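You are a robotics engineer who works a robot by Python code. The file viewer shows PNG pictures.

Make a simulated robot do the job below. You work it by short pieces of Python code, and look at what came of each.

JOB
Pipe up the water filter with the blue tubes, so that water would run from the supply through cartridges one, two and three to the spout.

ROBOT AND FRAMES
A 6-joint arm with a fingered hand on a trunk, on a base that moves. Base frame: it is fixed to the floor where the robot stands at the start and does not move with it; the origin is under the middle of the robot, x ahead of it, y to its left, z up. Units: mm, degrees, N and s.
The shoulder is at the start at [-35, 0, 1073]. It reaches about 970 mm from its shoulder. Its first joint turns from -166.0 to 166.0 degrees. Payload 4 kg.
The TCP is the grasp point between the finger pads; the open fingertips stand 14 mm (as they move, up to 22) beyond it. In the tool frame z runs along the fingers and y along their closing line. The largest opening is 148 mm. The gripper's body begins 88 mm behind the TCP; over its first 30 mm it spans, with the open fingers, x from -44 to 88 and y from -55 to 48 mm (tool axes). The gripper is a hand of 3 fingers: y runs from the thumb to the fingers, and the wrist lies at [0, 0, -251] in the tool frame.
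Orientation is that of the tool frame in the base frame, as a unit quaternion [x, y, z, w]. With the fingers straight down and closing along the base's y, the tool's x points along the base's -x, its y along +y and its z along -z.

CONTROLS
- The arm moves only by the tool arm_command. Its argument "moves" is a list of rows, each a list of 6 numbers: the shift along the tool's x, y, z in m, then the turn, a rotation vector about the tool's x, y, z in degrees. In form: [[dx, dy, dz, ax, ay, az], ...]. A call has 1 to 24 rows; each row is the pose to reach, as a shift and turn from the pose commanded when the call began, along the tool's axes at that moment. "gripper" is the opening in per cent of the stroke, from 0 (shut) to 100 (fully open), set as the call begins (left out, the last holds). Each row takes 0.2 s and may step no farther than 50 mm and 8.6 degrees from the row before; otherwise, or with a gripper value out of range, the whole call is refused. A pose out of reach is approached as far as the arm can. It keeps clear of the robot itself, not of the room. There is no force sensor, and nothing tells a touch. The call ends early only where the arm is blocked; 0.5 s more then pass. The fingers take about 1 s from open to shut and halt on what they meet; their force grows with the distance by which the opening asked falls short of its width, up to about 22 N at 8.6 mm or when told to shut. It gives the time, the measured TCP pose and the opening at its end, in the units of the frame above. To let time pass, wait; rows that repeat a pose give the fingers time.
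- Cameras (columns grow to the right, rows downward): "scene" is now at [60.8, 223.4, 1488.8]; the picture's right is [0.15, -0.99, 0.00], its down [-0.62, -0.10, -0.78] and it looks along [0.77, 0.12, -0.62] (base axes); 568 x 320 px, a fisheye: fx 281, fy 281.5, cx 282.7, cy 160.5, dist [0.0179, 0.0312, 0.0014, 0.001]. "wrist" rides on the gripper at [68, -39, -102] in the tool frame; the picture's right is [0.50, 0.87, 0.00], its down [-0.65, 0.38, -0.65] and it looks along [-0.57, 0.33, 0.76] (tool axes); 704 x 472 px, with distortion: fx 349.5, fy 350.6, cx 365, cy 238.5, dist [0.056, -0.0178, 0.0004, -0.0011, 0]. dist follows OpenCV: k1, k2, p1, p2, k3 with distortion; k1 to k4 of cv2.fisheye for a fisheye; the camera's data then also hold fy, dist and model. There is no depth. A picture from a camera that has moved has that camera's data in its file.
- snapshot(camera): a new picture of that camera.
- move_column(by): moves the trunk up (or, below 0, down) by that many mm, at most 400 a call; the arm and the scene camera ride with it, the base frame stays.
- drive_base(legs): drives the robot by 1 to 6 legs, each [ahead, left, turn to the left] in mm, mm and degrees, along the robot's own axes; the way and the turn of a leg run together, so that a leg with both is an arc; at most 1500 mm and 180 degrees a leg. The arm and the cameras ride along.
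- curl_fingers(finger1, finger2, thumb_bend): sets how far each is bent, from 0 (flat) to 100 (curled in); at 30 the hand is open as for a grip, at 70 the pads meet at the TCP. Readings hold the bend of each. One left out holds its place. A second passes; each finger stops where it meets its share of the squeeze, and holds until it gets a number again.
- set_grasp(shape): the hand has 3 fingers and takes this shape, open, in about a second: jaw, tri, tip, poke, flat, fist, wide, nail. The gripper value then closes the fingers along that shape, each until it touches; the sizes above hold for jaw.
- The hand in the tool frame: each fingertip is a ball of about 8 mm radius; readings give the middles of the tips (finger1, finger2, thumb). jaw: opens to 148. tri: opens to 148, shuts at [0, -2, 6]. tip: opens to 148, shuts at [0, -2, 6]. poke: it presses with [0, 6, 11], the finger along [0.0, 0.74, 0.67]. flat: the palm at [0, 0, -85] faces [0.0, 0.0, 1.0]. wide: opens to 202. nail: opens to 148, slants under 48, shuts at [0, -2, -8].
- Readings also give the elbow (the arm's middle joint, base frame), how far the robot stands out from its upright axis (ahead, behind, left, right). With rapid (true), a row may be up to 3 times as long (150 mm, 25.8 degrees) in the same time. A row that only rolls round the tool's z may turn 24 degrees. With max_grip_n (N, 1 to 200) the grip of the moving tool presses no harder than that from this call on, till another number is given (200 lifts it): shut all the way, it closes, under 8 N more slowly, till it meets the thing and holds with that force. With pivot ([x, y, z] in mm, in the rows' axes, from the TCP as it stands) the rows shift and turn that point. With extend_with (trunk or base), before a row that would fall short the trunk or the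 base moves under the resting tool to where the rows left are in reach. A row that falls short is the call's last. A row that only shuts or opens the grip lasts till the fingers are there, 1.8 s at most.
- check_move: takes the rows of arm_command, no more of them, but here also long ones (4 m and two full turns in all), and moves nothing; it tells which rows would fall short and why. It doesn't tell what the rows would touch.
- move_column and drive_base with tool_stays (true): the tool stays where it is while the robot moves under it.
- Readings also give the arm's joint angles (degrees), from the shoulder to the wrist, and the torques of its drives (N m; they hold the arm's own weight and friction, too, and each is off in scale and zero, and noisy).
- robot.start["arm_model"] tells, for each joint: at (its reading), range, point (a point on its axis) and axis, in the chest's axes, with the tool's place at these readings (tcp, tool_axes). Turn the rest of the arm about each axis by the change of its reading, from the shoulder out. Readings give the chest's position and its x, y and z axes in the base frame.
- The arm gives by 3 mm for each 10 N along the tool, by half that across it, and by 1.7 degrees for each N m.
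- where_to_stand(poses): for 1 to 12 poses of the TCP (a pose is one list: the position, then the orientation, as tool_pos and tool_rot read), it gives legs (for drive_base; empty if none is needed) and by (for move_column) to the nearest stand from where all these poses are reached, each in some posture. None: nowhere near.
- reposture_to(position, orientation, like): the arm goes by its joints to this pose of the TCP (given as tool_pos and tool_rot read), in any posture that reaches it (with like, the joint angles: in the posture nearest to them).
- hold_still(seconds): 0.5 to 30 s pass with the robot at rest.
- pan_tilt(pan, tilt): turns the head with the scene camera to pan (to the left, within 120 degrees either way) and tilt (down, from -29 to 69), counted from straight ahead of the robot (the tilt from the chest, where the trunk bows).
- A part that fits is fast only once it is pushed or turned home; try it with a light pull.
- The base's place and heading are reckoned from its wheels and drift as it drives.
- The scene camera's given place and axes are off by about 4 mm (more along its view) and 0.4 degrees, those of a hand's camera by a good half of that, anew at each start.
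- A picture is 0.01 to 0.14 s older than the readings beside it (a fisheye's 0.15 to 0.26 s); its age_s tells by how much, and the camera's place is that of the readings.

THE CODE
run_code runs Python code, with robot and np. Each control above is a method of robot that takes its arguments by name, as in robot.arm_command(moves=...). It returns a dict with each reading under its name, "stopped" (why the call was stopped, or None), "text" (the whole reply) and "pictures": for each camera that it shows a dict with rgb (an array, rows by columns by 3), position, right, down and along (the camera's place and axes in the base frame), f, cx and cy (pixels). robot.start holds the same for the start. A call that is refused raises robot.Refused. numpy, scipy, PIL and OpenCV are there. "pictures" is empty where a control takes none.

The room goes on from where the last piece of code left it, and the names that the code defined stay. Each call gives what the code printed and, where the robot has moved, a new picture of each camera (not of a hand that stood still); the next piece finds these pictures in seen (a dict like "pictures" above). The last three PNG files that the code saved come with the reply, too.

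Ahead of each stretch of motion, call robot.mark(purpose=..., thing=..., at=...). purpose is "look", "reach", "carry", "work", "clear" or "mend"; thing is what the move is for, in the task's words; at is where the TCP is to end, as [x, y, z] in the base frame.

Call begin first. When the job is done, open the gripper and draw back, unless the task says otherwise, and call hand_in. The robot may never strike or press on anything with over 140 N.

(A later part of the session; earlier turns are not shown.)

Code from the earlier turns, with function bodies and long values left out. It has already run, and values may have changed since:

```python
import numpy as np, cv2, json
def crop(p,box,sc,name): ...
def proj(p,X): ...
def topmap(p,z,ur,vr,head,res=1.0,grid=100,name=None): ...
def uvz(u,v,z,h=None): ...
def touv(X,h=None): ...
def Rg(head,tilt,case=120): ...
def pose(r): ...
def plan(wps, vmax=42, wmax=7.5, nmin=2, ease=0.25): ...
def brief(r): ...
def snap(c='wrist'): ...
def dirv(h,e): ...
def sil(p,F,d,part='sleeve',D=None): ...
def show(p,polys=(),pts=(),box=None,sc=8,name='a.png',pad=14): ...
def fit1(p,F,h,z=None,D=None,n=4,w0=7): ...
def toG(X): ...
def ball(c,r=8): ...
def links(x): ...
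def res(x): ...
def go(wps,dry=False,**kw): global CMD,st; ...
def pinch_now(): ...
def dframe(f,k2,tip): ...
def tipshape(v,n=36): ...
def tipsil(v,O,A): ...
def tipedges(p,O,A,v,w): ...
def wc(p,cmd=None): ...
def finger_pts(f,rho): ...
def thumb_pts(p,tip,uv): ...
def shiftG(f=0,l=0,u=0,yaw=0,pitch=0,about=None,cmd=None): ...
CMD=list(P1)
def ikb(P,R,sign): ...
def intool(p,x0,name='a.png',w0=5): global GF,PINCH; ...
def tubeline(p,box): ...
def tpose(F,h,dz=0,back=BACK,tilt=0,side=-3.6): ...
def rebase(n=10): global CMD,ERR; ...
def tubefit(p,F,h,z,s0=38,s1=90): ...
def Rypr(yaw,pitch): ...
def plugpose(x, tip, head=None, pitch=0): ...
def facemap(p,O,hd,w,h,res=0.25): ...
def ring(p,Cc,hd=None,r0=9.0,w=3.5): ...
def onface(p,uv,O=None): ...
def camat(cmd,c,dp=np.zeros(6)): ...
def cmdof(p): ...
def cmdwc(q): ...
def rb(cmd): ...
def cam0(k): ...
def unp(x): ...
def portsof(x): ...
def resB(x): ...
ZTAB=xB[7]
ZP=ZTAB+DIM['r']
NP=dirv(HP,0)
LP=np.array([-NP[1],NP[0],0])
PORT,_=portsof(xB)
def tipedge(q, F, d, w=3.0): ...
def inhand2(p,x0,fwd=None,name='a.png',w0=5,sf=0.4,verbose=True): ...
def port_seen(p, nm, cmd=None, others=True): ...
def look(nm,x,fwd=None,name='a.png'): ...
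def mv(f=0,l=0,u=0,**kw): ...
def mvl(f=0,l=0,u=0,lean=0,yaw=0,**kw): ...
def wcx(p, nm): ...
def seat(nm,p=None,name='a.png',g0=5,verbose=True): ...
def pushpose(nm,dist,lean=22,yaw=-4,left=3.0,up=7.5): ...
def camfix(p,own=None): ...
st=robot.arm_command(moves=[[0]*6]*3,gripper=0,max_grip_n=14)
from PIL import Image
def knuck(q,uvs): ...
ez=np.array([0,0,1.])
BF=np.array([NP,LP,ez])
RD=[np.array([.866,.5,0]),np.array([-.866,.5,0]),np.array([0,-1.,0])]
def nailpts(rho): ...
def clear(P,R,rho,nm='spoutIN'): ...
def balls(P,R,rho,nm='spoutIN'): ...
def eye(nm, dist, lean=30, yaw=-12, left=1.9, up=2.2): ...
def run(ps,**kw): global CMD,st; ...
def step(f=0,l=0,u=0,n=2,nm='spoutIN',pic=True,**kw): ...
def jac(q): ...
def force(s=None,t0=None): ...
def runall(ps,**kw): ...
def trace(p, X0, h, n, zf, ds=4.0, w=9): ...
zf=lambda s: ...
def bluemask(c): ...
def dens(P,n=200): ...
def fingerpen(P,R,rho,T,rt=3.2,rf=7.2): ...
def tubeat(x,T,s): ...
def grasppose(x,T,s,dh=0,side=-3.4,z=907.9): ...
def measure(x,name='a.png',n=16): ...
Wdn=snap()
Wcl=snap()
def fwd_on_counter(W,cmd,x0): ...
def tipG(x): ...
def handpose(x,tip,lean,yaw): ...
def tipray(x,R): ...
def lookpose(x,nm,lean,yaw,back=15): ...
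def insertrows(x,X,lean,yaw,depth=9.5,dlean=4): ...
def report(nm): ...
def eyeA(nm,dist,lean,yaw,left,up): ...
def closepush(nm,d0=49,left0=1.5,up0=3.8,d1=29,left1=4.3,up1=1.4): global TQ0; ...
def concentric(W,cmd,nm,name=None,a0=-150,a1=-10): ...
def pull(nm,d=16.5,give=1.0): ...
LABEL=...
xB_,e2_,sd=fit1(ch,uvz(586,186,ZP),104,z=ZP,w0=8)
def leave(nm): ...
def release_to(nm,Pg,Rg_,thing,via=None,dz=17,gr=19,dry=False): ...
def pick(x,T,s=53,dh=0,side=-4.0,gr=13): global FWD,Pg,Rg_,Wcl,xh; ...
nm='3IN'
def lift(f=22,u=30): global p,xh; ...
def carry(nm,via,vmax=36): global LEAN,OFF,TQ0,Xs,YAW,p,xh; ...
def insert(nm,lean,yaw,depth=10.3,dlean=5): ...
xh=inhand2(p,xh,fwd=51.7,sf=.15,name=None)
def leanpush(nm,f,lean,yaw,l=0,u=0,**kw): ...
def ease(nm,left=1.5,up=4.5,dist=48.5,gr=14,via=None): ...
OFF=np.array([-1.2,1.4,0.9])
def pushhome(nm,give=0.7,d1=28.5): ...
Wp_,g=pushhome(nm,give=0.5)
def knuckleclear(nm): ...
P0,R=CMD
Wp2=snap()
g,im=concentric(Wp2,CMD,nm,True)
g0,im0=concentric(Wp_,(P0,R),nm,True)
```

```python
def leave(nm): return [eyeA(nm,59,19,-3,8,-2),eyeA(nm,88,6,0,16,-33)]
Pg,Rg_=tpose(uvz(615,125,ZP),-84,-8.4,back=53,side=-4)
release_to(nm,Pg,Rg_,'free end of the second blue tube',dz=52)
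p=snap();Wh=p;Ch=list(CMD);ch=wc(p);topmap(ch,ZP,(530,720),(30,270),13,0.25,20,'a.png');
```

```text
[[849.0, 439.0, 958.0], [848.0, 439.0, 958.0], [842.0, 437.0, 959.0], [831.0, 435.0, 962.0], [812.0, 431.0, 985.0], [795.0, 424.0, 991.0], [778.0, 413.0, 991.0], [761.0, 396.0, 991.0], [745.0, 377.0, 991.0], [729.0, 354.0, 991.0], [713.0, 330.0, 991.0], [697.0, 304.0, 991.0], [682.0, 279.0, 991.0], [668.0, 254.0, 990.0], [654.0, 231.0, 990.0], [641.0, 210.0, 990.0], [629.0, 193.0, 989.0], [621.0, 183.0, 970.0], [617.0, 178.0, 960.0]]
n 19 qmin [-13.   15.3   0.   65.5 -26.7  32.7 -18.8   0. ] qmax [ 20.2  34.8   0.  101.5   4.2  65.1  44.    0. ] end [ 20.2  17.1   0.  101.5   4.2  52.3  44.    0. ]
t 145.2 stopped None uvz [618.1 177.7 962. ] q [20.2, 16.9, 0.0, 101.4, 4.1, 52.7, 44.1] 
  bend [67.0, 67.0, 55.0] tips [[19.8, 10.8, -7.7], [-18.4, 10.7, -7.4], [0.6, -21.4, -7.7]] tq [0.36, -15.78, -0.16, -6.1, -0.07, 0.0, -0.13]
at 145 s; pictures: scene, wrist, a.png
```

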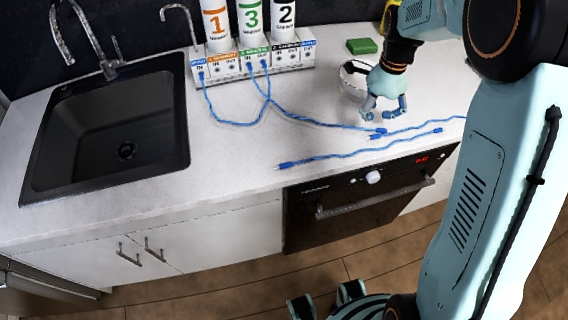

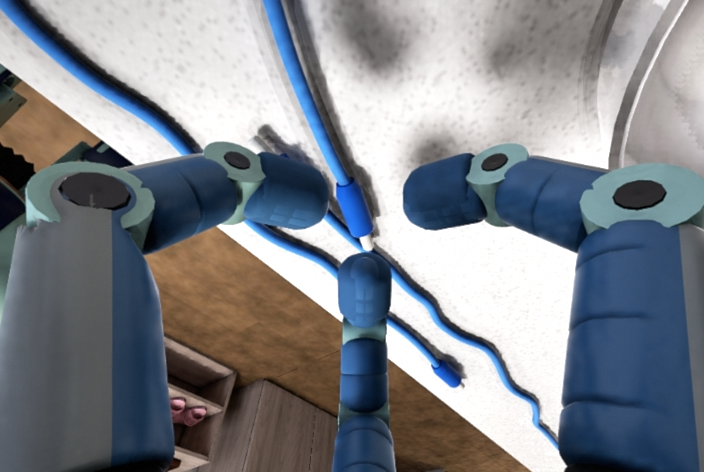

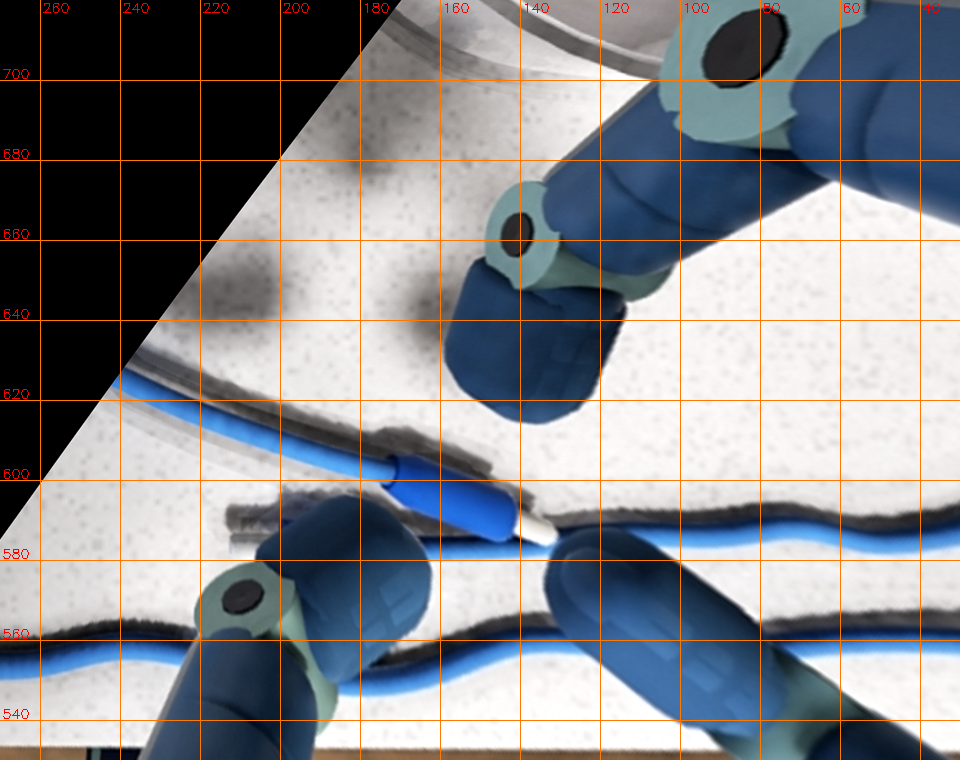

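```python
xAr,e_,sd=fit1(ch,uvz(590,143,ZP),-99,z=ZP,w0=8);print(touv(xAr[:3]),xAr[3],len(e_),sd)
TAr=trace(ch,xAr[:3]-31*dirv(xAr[3],0),xAr[3]+180,18,zf);print(np.c_[touv(TAr[:,:3]),TAr[:,3:]].round(1)[::2])
show(ch,[sil(ch,xAr[:3],dirv(xAr[3],0)),sil(ch,xB_[:3],dirv(xB_[3],0)),sil(ch,xB_[:3],dirv(xB_[3],0),'tip')],[e_[::3],proj(ch,TAr[:,:3])],box=(230,60,430,290),sc=4,name='a.png')
def plugobs(x):
    F,d=x[:3],dirv(x[3],0);return [(dens([F-1.5*d,F-28*d],40),6.2),(dens([F,F+12*d],20),2.8)]
OB=plugobs(xB_)+[(dens([uvz(583,171,916),uvz(582,150,914),uvz(584,120,913.4)]),3.2)]
def pen(P,R,rho,OB): return np.max([fingerpen(P,R,rho,T,rt) for T,rt in OB],0)
Own=[(dens(np.vstack([xAr[:3]-30*dirv(xAr[3],0),TAr[:,:3]])),3.2)]+plugobs(xAr)[:1]
print(tubeat(xAr,TAr,53)[1])
for s_ in (52,56):
  for dh in (0,8,14,20):
    for side in (-3,-4.5):
      P,R=grasppose(xAr,TAr,s_,dh,side);print(s_,dh,side,'B',pen(P,R,15.5,OB).round(1),pen(P,R,11.5,OB).round(1),'own',pen(P,R,15.5,Own).round(1))
```

```text
[591.  145.  916.3] -98.64405893974352 127 0.3297219135119407
[[602.7 178.  915.9   4.    6.4]
 [604.6 185.9 915.2  12.    6.6]
 [606.8 193.6 914.6  20.    6.4]
 [609.1 201.2 914.   28.    6.6]
 [611.6 208.8 913.6  36.    6.4]
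 [614.2 216.4 913.3  44.    6.4]
 [617.2 223.8 913.3  52.    6.4]
 [620.4 231.1 913.3  60.    6.6]
 [623.9 238.4 913.3  68.    6.4]]
-93.71187713990417
52 0 -3 B [-23.    8.5  -6.6] [-19.1   7.4  -6.5] own [-2.4 -0.8 -1.1]
52 0 -4.5 B [-21.5   9.   -5.3] [-17.7   7.9  -5.3] own [-1.  -2.2 -2.6]
52 8 -3 B [-23.4   7.1  -3.6] [-19.4   6.1  -3.9] own [-2.3  1.1 -2.8]
52 8 -4.5 B [-22.    7.8  -2.4] [-18.    6.8  -2.7] own [-0.8 -0.4 -4.2]
52 14 -3 B [-23.5   5.1  -1.2] [-19.5   4.3  -1.6] own [-2.   2.6 -3.9]
52 14 -4.5 B [-22.1   6.2  -0.1] [-18.1   5.4  -0.5] own [-0.5  1.1 -5.4]
52 20 -3 B [-23.5   2.6   1.2] [-19.5   2.    0.6] own [-1.6  4.5 -4.9]
52 20 -4.5 B [-22.    3.9   2.2] [-18.    3.3   1.6] own [-0.1  3.2 -6.4]
56 0 -3 B [-24.    8.1  -8.8] [-20.2   7.1  -8.9] own [-2.5 -0.7 -1.1]
56 0 -4.5 B [-22.6   8.7  -7.5] [-18.7   7.6  -7.6] own [-1.  -2.2 -2.5]
56 8 -3 B [-24.5   6.9  -6.2] [-20.5   5.8  -6.4] own [-2.4  1.1 -2.8]
56 8 -4.5 B [-23.    7.5  -4.9] [-19.1   6.5  -5.2] own [-1.  -0.3 -4.2]
56 14 -3 B [-24.6   5.3  -4. ] [-20.6   4.4  -4.3] own [-2.2  2.6 -3.9]
56 14 -4.5 B [-23.2   6.2  -2.9] [-19.2   5.3  -3.2] own [-0.7  1.1 -5.4]
56 20 -3 B [-24.6   2.9  -1.8] [-20.6   2.2  -2.2] own [-1.7  4.1 -4.9]
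56 20 -4.5 B [-23.2   4.2  -0.7] [-19.2   3.4  -1.1] own [-0.3  2.6 -6.4]
at 145 s; pictures: a.png
```

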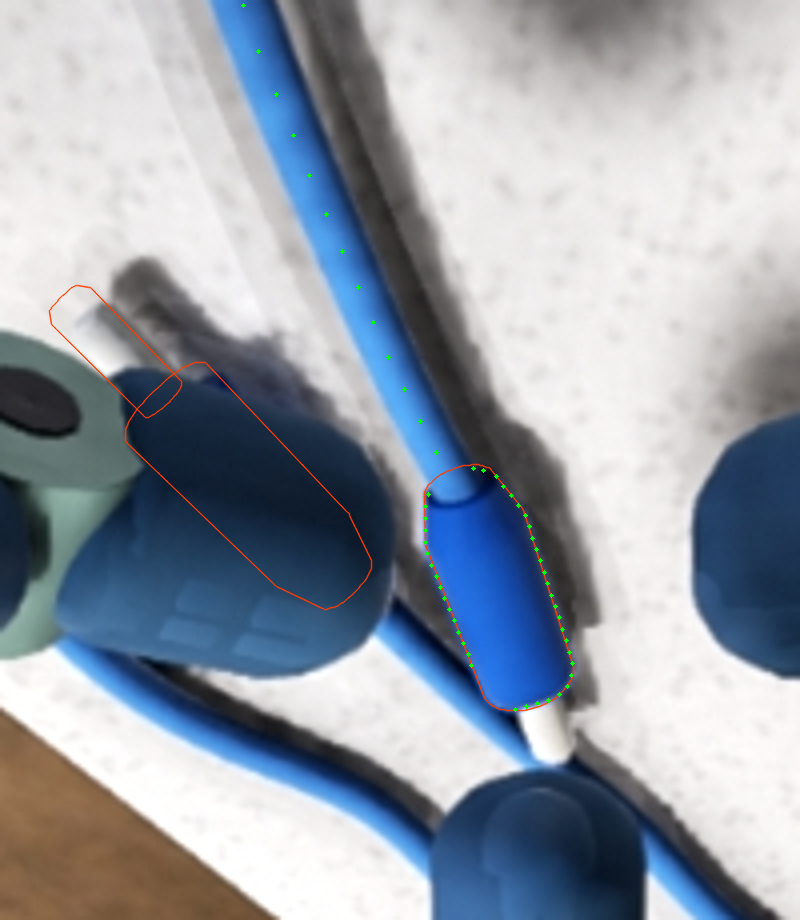

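```python
for side,dz in ((-6,17),(-6,5),(-2,1.7),(3,0)):
    P,R=grasppose(xAr,TAr,56,21,side);P=P+[0,0,dz+1];print(side,dz,'B',pen(P,R,16.5,OB).round(1),'own',pen(P,R,16.5,Own).round(1))
Pg,Rg_=grasppose(xAr,TAr,56,21,-6)
runall(plan([tuple(CMD),(Pg+[0,0,17],Rg_)],vmax=20,wmax=6),gripper=12)
x2,T2,c2=measure(xAr)
print(touv(tubeat(x2,T2,56)[0]),touv(tubeat(xAr,TAr,56)[0]))
```

```text
-6 17 B [-27.   -8.7 -10.8] own [-12.2 -10.1 -17.6]
-6 5 B [-23.3   1.2  -1.6] own [ -2.4  -0.9 -10.4]
-2 1.7 B [-26.7   0.8  -2.6] own [-4.1  4.2 -5.4]
3 0 B [-31.4  -2.8  -5.3] own [-8.4  8.5 -0.2]
n 5 qmin [ 18.   17.    0.  102.1   4.2  45.8  35.2   0. ] qmax [ 20.   17.3   0.  107.7   4.2  51.8  43.    0. ] end [ 18.   17.3   0.  107.7   4.2  45.8  35.2   0. ]
t 146.7 stopped None uvz [601.3 199.6 926.1] q [17.9, 17.2, 0.0, 107.9, 3.8, 45.7, 35.5] 
  bend [71.0, 71.0, 58.0] tips [[13.8, 7.6, -7.8], [-13.8, 7.3, -8.3], [0.0, -17.0, -8.4]] tq [0.34, -16.52, -0.21, -5.95, 0.0, -0.02, -0.08]
plug [591.  145.6 916.3] -98.7 88 0.3 traced [4.0, 32.0, 36.0, 40.0, 44.0, 48.0, 52.0, 56.0, 60.0, 64.0] [5.8, 6.0, 6.2, 6.2, 6.4, 6.4, 6.6, 6.4, 6.4, 6.4]
[609.2 198.6 914.3] [608.3 198.3 914.2]
at 147 s; pictures: scene, wrist, a.png
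```

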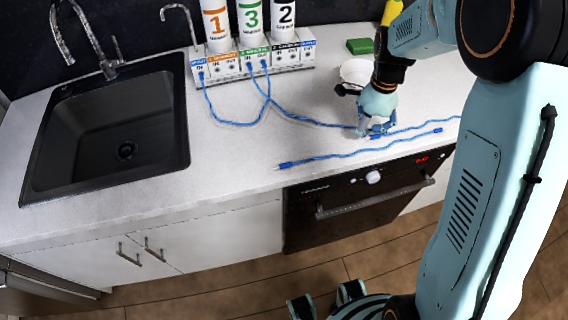

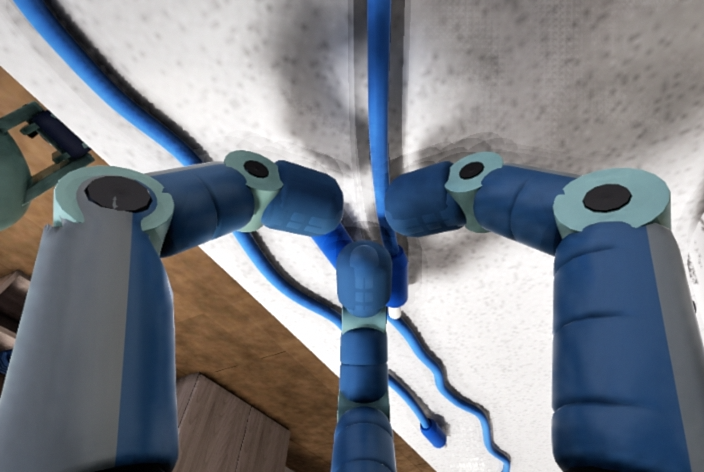

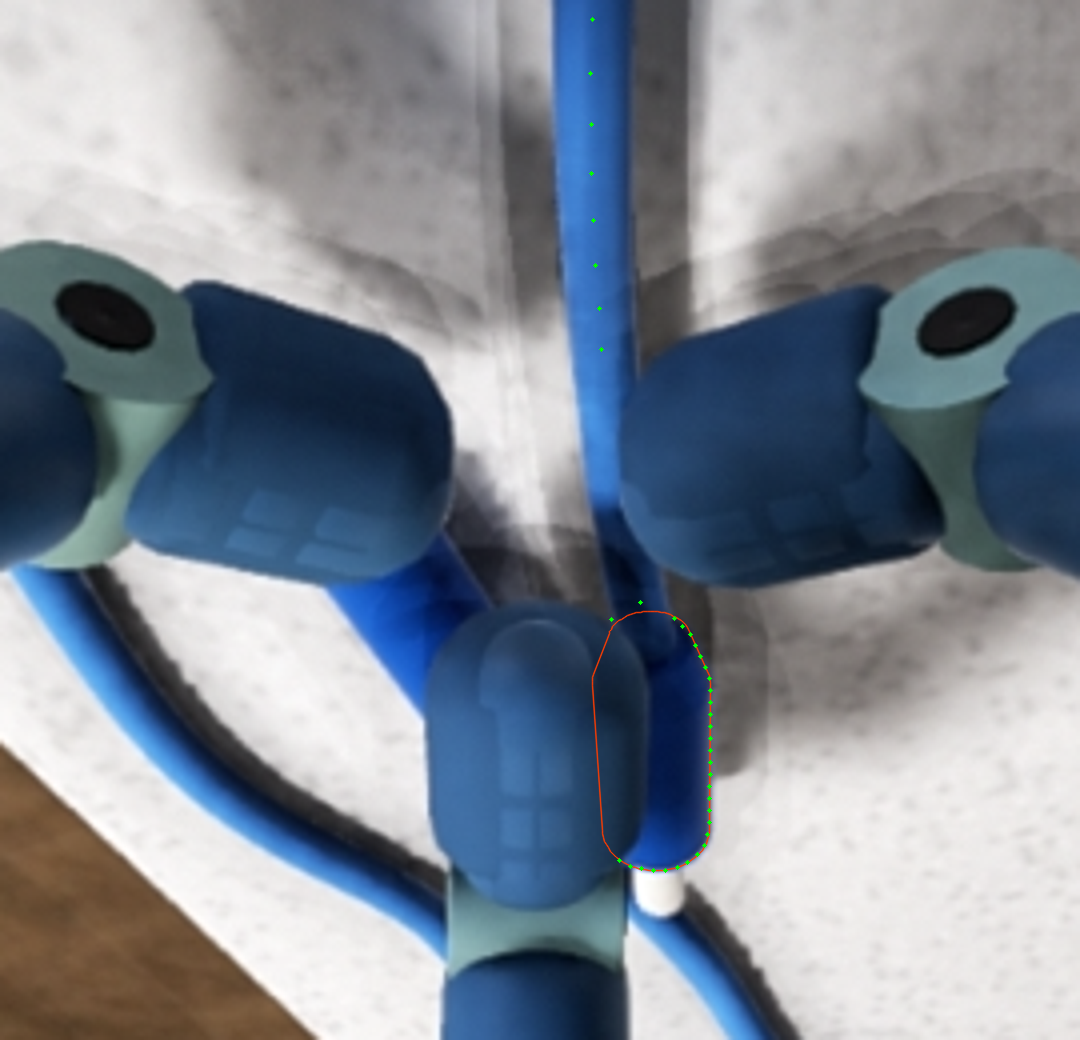

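```python
def pick2(rows,s,gr=None):
    global Pg,Rg_,Wcl,Wdn,xh,FWD
    Pg,Rg_=rows[-1]
    run(rows,**({} if gr is None else {'gripper':gr}));t2=st['joint torques'][1];Wdn=snap()
    run([tuple(CMD)]*4,gripper=0,max_grip_n=4);brief(st);print('tq2 at bottom',t2,'G tips',toG(st['fingertips']).round(1).tolist())
    Wcl=snap();g=fwd_on_counter(Wcl,(Pg,Rg_),np.array([s,-1,8,-3,0.]));FWD=g[0]+.7
    Image.fromarray(np.hstack([np.array(Image.fromarray(w['rgb']).crop((280,130,500,340)).resize((880,840),Image.BICUBIC)) for w in (Wdn,Wcl)])).save('b.png');xh=np.array([FWD,g[1],2.6,g[1]*.8-2,-6.])
rows=[]
for side,dz,dh in ((-6,11.5,21),(-6,5.5,21),(-2.8,1.8,21),(1,0.2,20),(4,0,19)):
    P,R=grasppose(xAr,TAr,55.5,dh,side);rows.append((P+uvz(.3,.5,dz),R))
pick2(rows,55)
```

```text
t 149.2 stopped None uvz [613.  195.8 910.9] q [17.7, 19.9, 0.0, 106.3, 3.7, 44.6, 37.8] 
  bend [73.0, 73.0, 64.0] tips [[9.4, 5.2, -7.3], [-9.9, 5.3, -7.5], [-0.2, -8.3, -6.5]] tq [0.47, -13.61, -0.14, -3.97, 0.03, 0.15, -0.12]
tq2 at bottom -15.57 G tips [[-0.2, 10.7, 7.3], [9.5, -5.9, 7.5], [-7.1, -4.3, 6.5]]
on counter [55.9  2.4  8.4] yaw -5.8 162 0.55
at 149 s; pictures: scene, wrist, b.png
```

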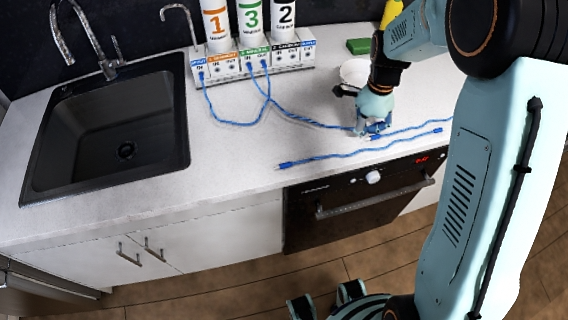

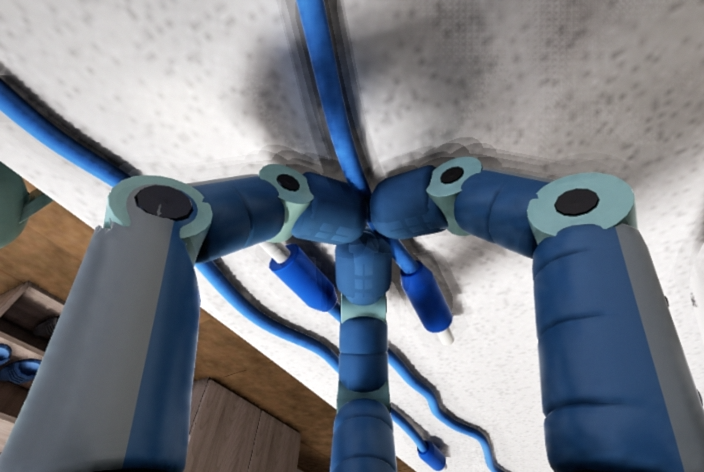

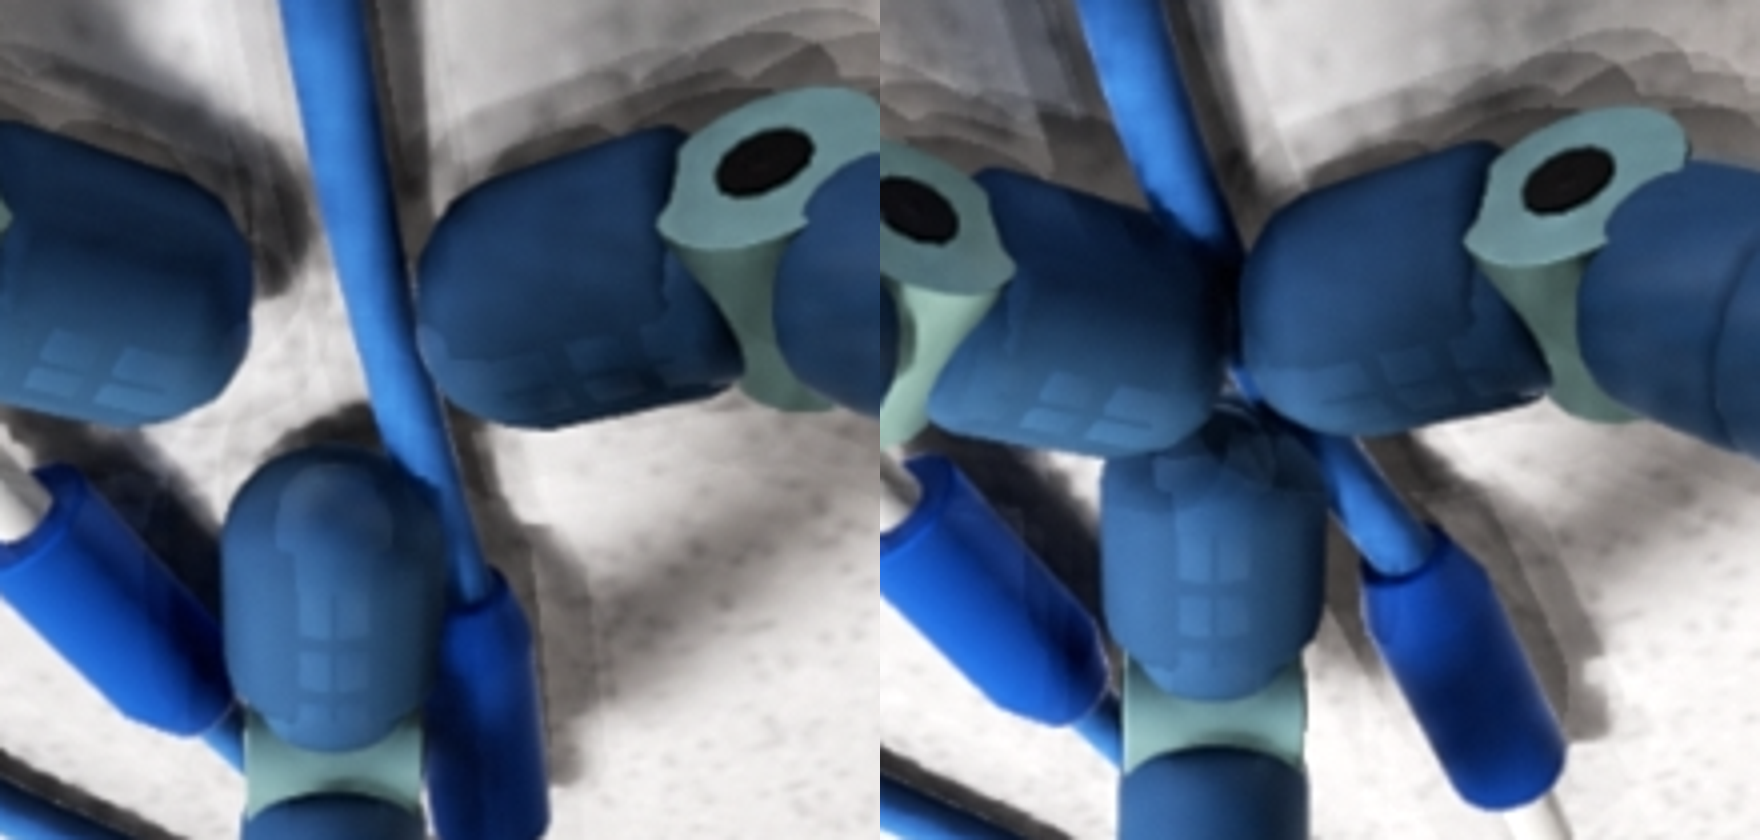

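```python
nm='2OUT'
robot.mark(purpose='carry',thing='free end of the second blue tube to cartridge 2 OUT',at=list(map(float,PORT[nm]-60*NP)))
def lift(du=0,dv=0,u=32):
    global xh,p
    d=uvz(du,dv,0)
    run(plan([tuple(CMD),(CMD[0]+.12*d+[0,0,u*.55],CMD[1]),(CMD[0]+d+[0,0,u],CMD[1])],vmax=14));brief(st);print(toG(st['fingertips']).round(1).tolist())
    p=snap();print('free');inhand2(p,xh,w0=8,name=None);xh=inhand2(p,xh,fwd=FWD,sf=.15,w0=8)
lift(8,10)
```

```text
t 150.7 stopped None uvz [620.  208.2 941.4] q [16.4, 17.9, 0.0, 103.5, 3.1, 49.5, 39.7] 
  bend [73.0, 73.0, 64.0] tips [[9.4, 5.2, -7.3], [-9.2, 5.7, -7.1], [0.2, -7.6, -8.6]] tq [0.29, -16.32, -0.15, -6.64, -0.01, -0.05, -0.1]
[[-0.2, 10.7, 7.3], [9.5, -5.1, 7.1], [-6.7, -3.6, 8.6]]
free
inhand [58.52, 3.49, 2.91, -2.21, 2.46] n 165 29 rms 0.22 tip [72.6  2.9  3.5]
inhand [56.62, 3.95, 4.22, -2.48, 1.1] n 167 30 rms 0.26 tip [70.7  3.3  4.5]
at 151 s; pictures: scene, wrist, a.png
```

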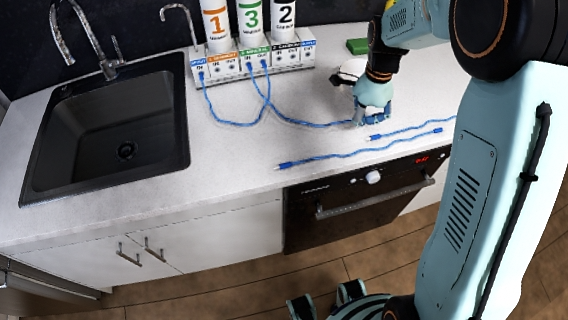

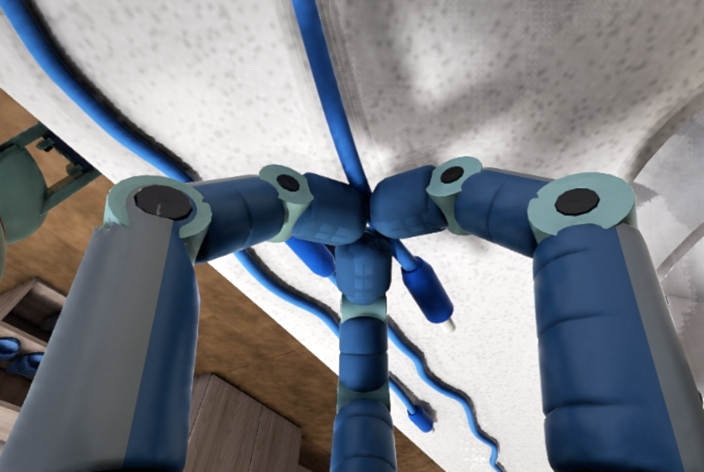

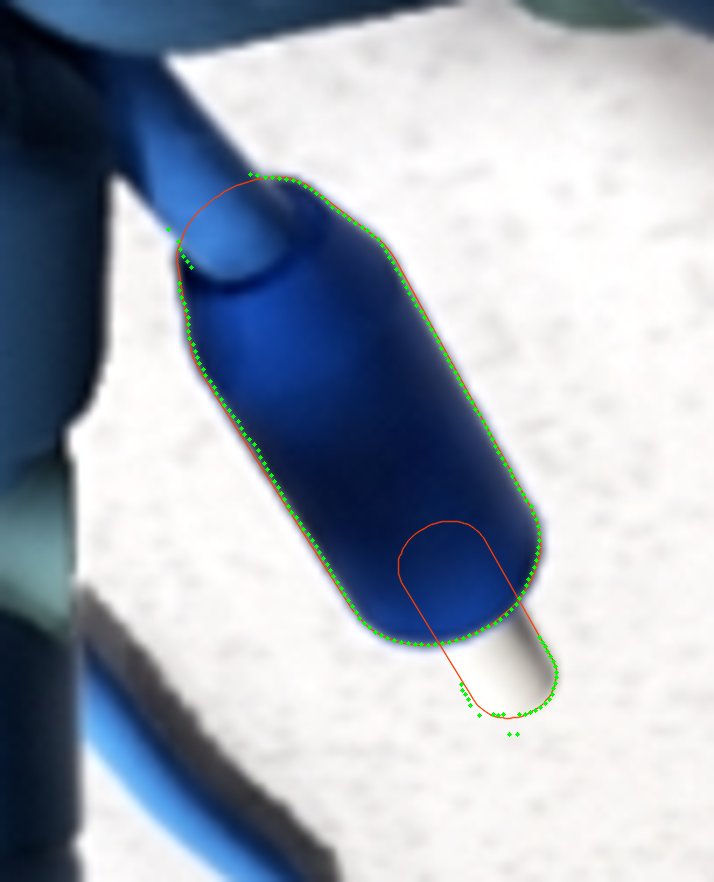

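```python
via_dh=-8
carry(nm,[(uvz(672,262,966),Rg(-42,0,120))])
```

```text
[[624.0, 212.0, 943.0], [632.0, 222.0, 949.0], [643.0, 235.0, 956.0], [655.0, 247.0, 962.0], [667.0, 258.0, 965.0], [679.0, 268.0, 966.0], [690.0, 278.0, 967.0], [701.0, 288.0, 968.0], [712.0, 297.0, 968.0], [726.0, 304.0, 968.0], [742.0, 309.0, 969.0], [765.0, 310.0, 968.0], [791.0, 310.0, 964.0], [803.0, 310.0, 963.0]] 29.0
n 14 qmin [  2.7  17.7   0.   62.    0.3  49.8 -32.9   0. ] qmax [ 15.9  38.2   0.  103.2   3.5  67.1  37.2   0. ] end [  2.7  38.2   0.   62.    0.6  67.1 -32.9   0. ]
t 153.8 stopped None uvz [802.8 310.9 964.6] q [2.6, 38.3, 0.0, 61.6, 0.5, 67.6, -32.5] 
  bend [73.0, 73.0, 64.0] tips [[9.4, 5.2, -7.3], [-9.2, 5.7, -7.1], [0.2, -7.6, -8.6]] tq [0.48, -23.2, -0.08, -7.28, -0.02, -0.03, -0.08]
inhand [56.24, 3.94, 5.61, -1.79, 3.55] n 152 32 rms 0.18 tip [70.3  3.5  6.5]
inhand [56.54, 3.86, 5.39, -1.75, 3.76] n 162 32 rms 0.19 tip [70.6  3.4  6.3]
2OUT on plane [888.2 310.6 964.7] r 8.968 75 0.03 by size [888.  310.7 964.9]
tip-port (fwd,left,up) [-15.2   2.    7.9] [-15.    1.9   7.8] dir yaw,pitch [-1.7  6.7]
off [0.1 1.6 1.7] port seen [ 0.  -1.9 -2.1]
at 154 s; pictures: scene, wrist, a.png
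```

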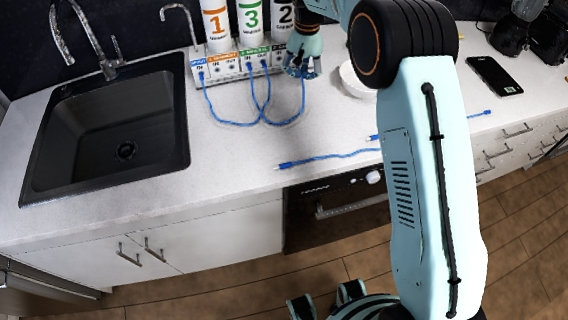

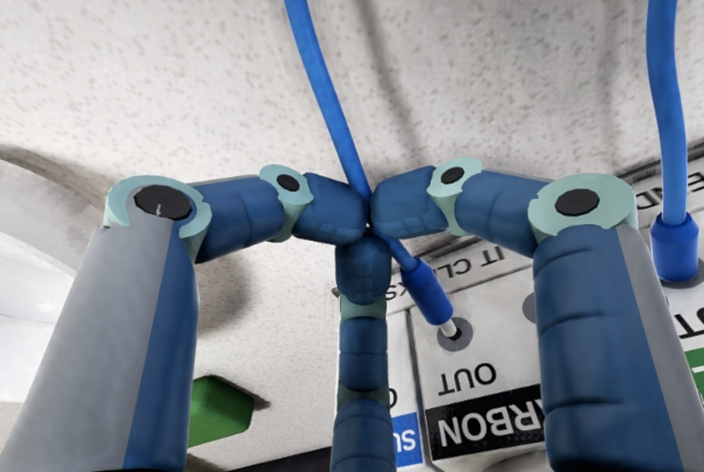

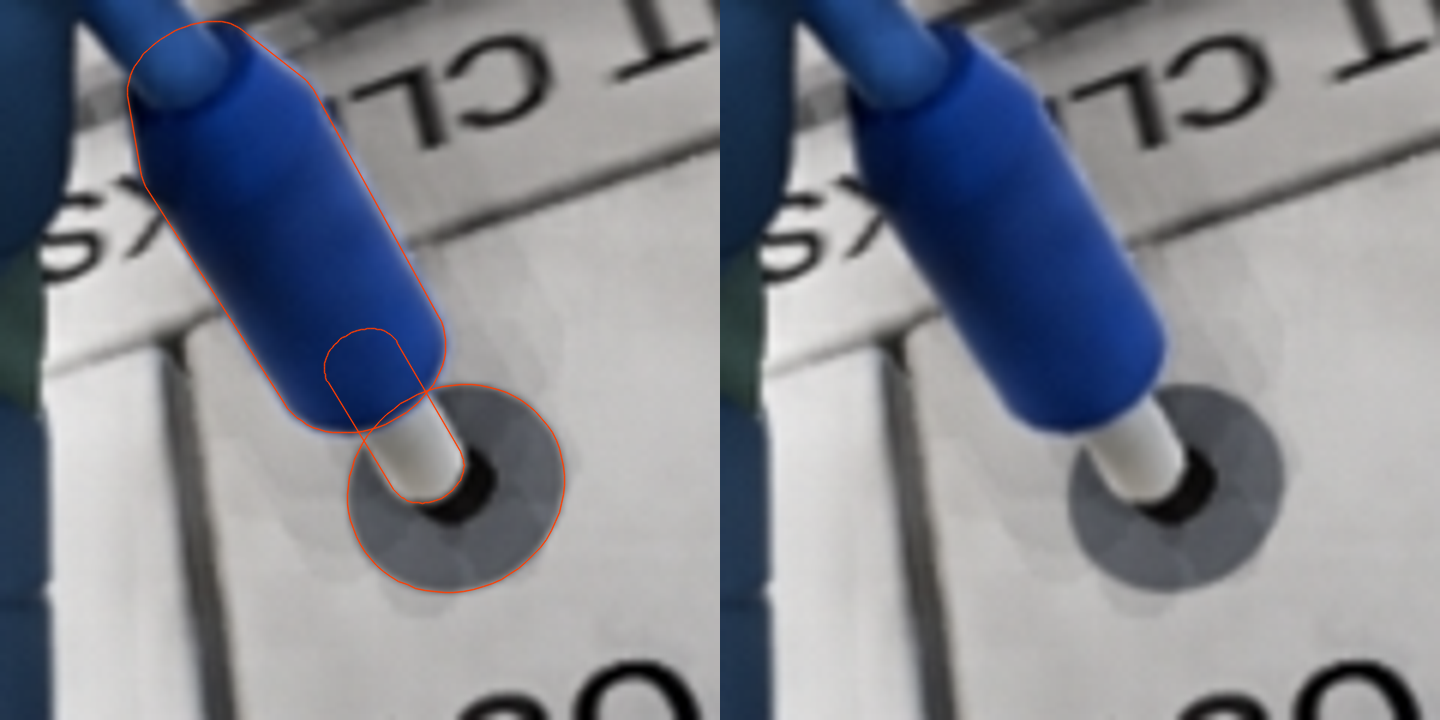

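```python
xs=insert(nm,1,-1,11,8)
```

```text
[27.0, 23.9, 19.8, 16.7, 15.3, 13.2, 11.2, 8.4, 7.3, 7.0]
t 156.2 stop None cmd [-58.6  -4.1  -9.5] meas [-59.6  -4.1  -9.6] balls [[-61.7, 6.8, -2.7], [-52.5, -9.1, -0.0], [-66.8, -8.7, -3.8]] tq [-0.68, -24.48, -0.09, -9.52, 0.05, -1.53, -0.04] F [6.  0.5 0.8]
2OUT gap,yaw,pitch [7.5, -4.53, 2.65] n 139 rms 0.38 rings [('2IN', 36, np.float64(8.9)), ('2OUT', 59, np.float64(8.95))] cam off [-0.4  1.2 -0.2] front in hand [52.3  4.4  1.3] tq6 -1.53
2OUT ring [-1.2  0.5] 8.93 64 sleeve off [-0.66, -4.98] 37 view [-0.25, -0.56] gap 7.9
at 156 s; pictures: scene, wrist, a.png
```

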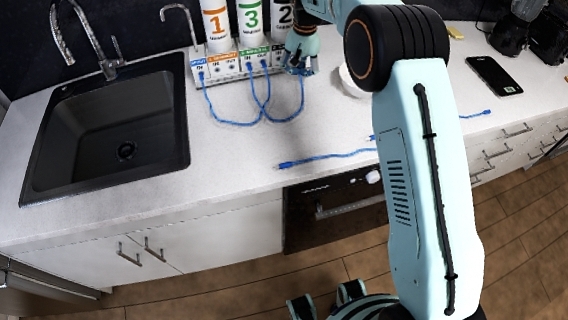

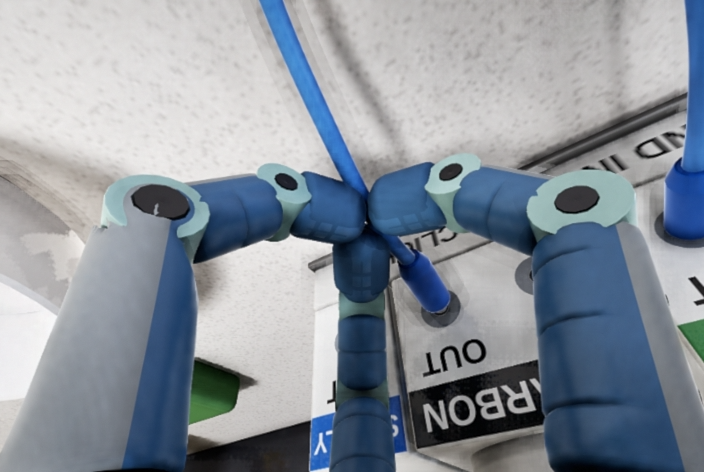

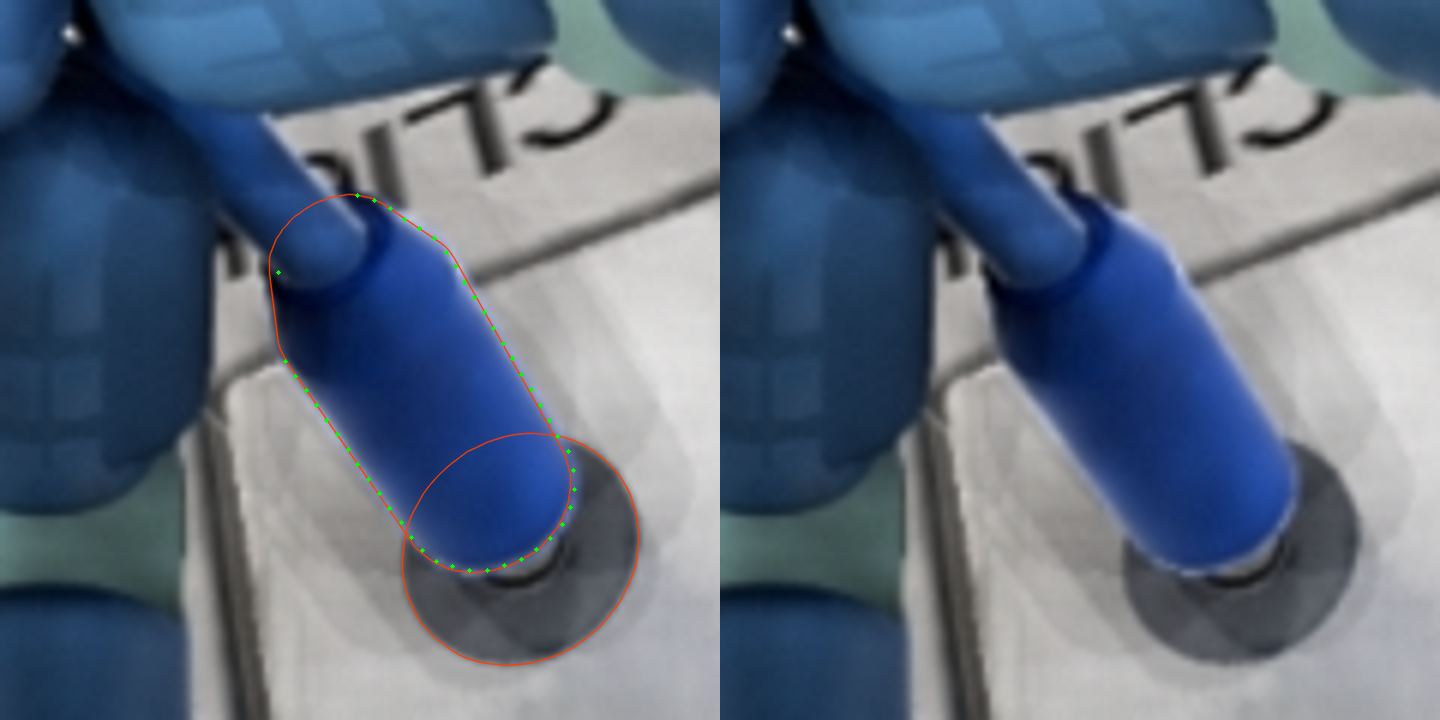

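```python
OFF=np.array([-0.9,1.8,1.2])
def ease(nm,left=2.0,up=4.5,dist=49,gr=14):
    tgt=eyeA(nm,dist,30,-9,left,up)
    c=BF@(CMD[0]+CMD[1]@[0,0,-8.]-PORT[nm])+OFF;lean0=np.degrees(np.arccos(-CMD[1][2,2]))
    w1=eyeA(nm,-c[0]-2,lean0+7,-3,-c[1]*.7+.3*left,-c[2]*.7+.3*up)
    ps=plan([tuple(CMD),w1,tgt],vmax=8,wmax=6);print(len(ps),[float(clear(*w,18,nm)) for w in ps])
    robot.mark(purpose='work',thing='press the tube end home in '+LABEL[nm],at=list(map(float,eyeA(nm,28,30,-12,4,1.4)[0])))
    run(ps,gripper=gr);report(nm)
    W=snap();x=seat(nm,W,g0=5);crop(W,(260,100,500,340),4,'b.png');return x
xs=ease(nm,dist=50)
```

```text
6 [5.1, 7.6, 10.7, 13.3, 14.9, 14.6]
t 157.8 stop None cmd [-45.1  -4.4 -12.6] meas [-46.4  -4.3 -12.8] balls [[-46.5, 14.2, -5.3], [-38.0, -15.0, 2.4], [-64.7, -11.0, -14.5]] tq [-0.43, -20.85, -0.16, -6.93, -0.12, -0.41, -0.06] F [ 4.   0.4 -4.2]
2OUT gap,yaw,pitch [6.35, -2.8, 4.95] n 95 rms 0.41 rings [('2OUT', 47, np.float64(8.99))] cam off [0.7 1.6 0.9] front in hand [37.8  9.  -8.9] tq6 -0.41
at 158 s; pictures: scene, wrist, a.png, b.png
```

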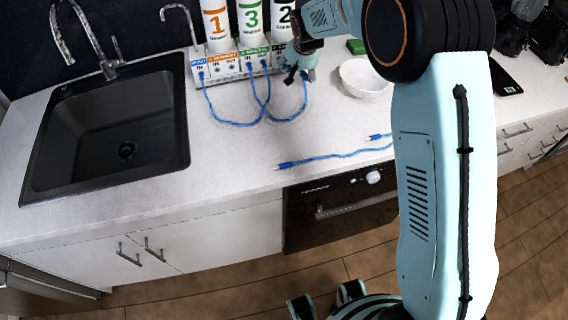

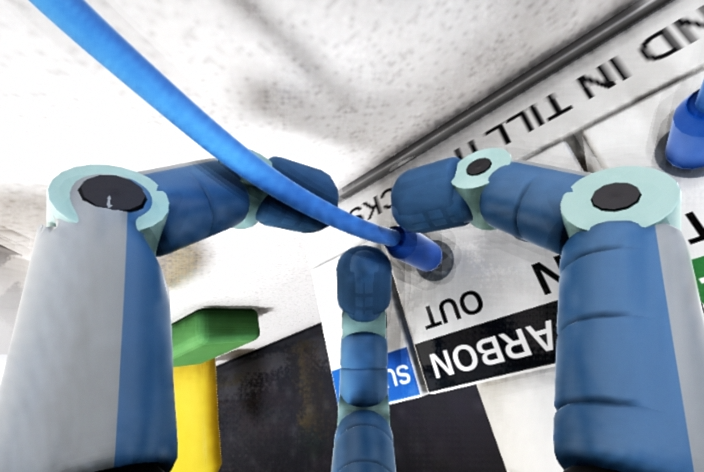

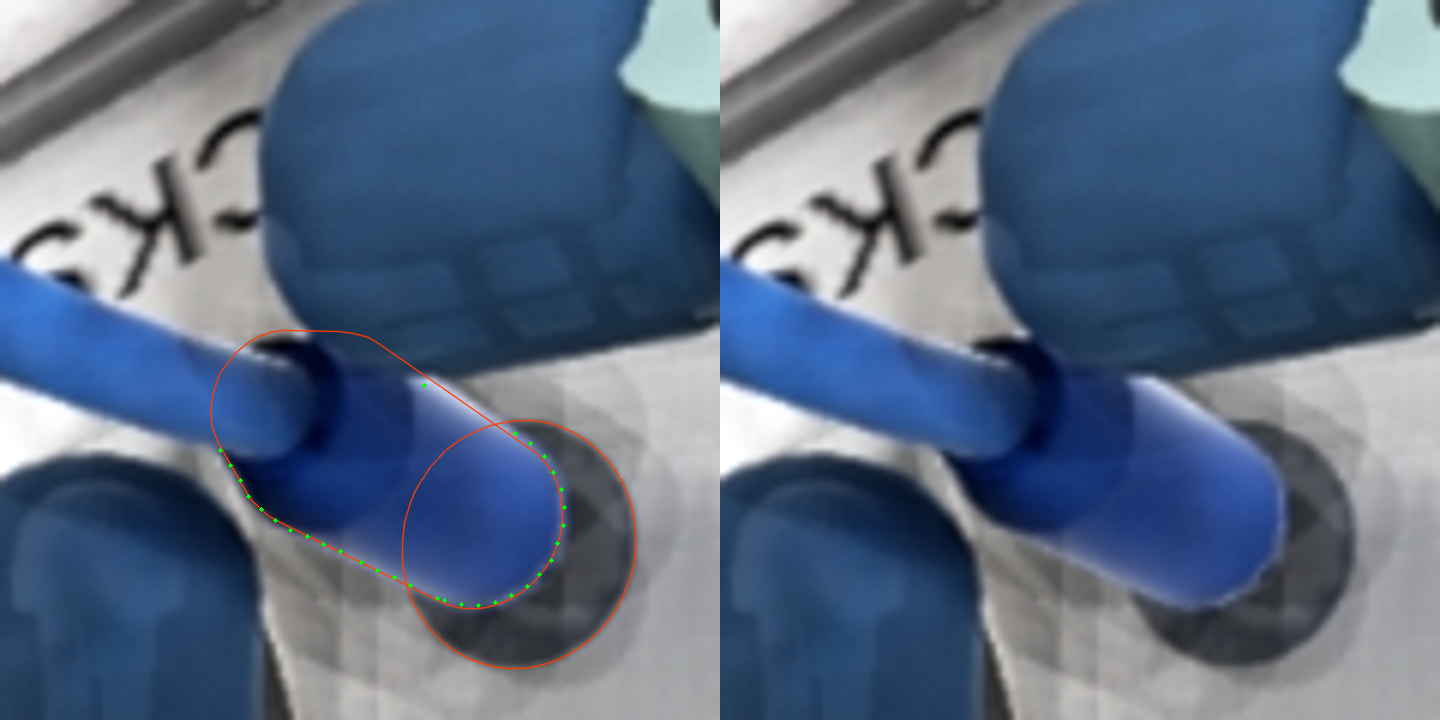

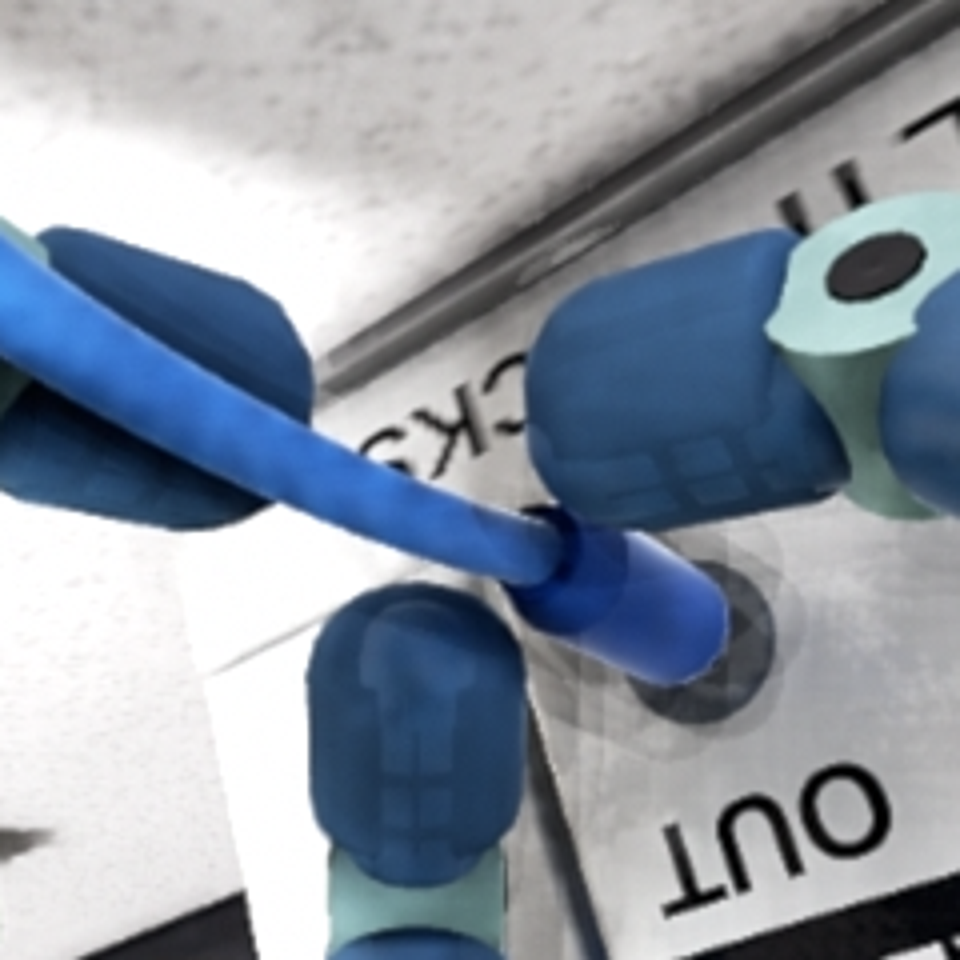

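```python
OFF=np.array([-0.6,1.8,1.0])
Wc_,b=closepush(nm,d0=49,left0=2.0,up0=3.2)
Wp_,g=pushhome(nm,give=0.0,d1=27.5);print('knuckle',knuckleclear(nm))
```

```text
t 159.3 stop None cmd [-44.5  -4.6 -11.1] meas [-44.   -4.6 -11.5] balls [[-45.8, 7.5, -5.6], [-42.3, -10.0, 0.0], [-58.9, -8.7, -9.0]] tq [-0.41, -20.64, -0.17, -6.9, -0.15, -0.47, -0.06] F [0. 0. 0.]
pinch 18.7 push 21.5 left -0.6 up 1.4
t 160.8 stop None cmd [-23.   -5.2  -9.7] meas [-29.8  -6.1  -8.7] balls [[-30.4, 6.4, -3.9], [-26.2, -10.2, 0.1], [-37.6, -9.3, -7.0]] tq [0.04, -20.85, -0.14, -10.91, -0.12, -2.59, -0.11] F [10.3 -0.3 -0.6]
2OUT ring [1.3 0.2] 8.61 61 sleeve off [0.26, -0.37] 37 view [-0.44, -0.36] gap 0.06
knuckle 6.2
at 161 s; pictures: scene, wrist, a.png, b.png
```

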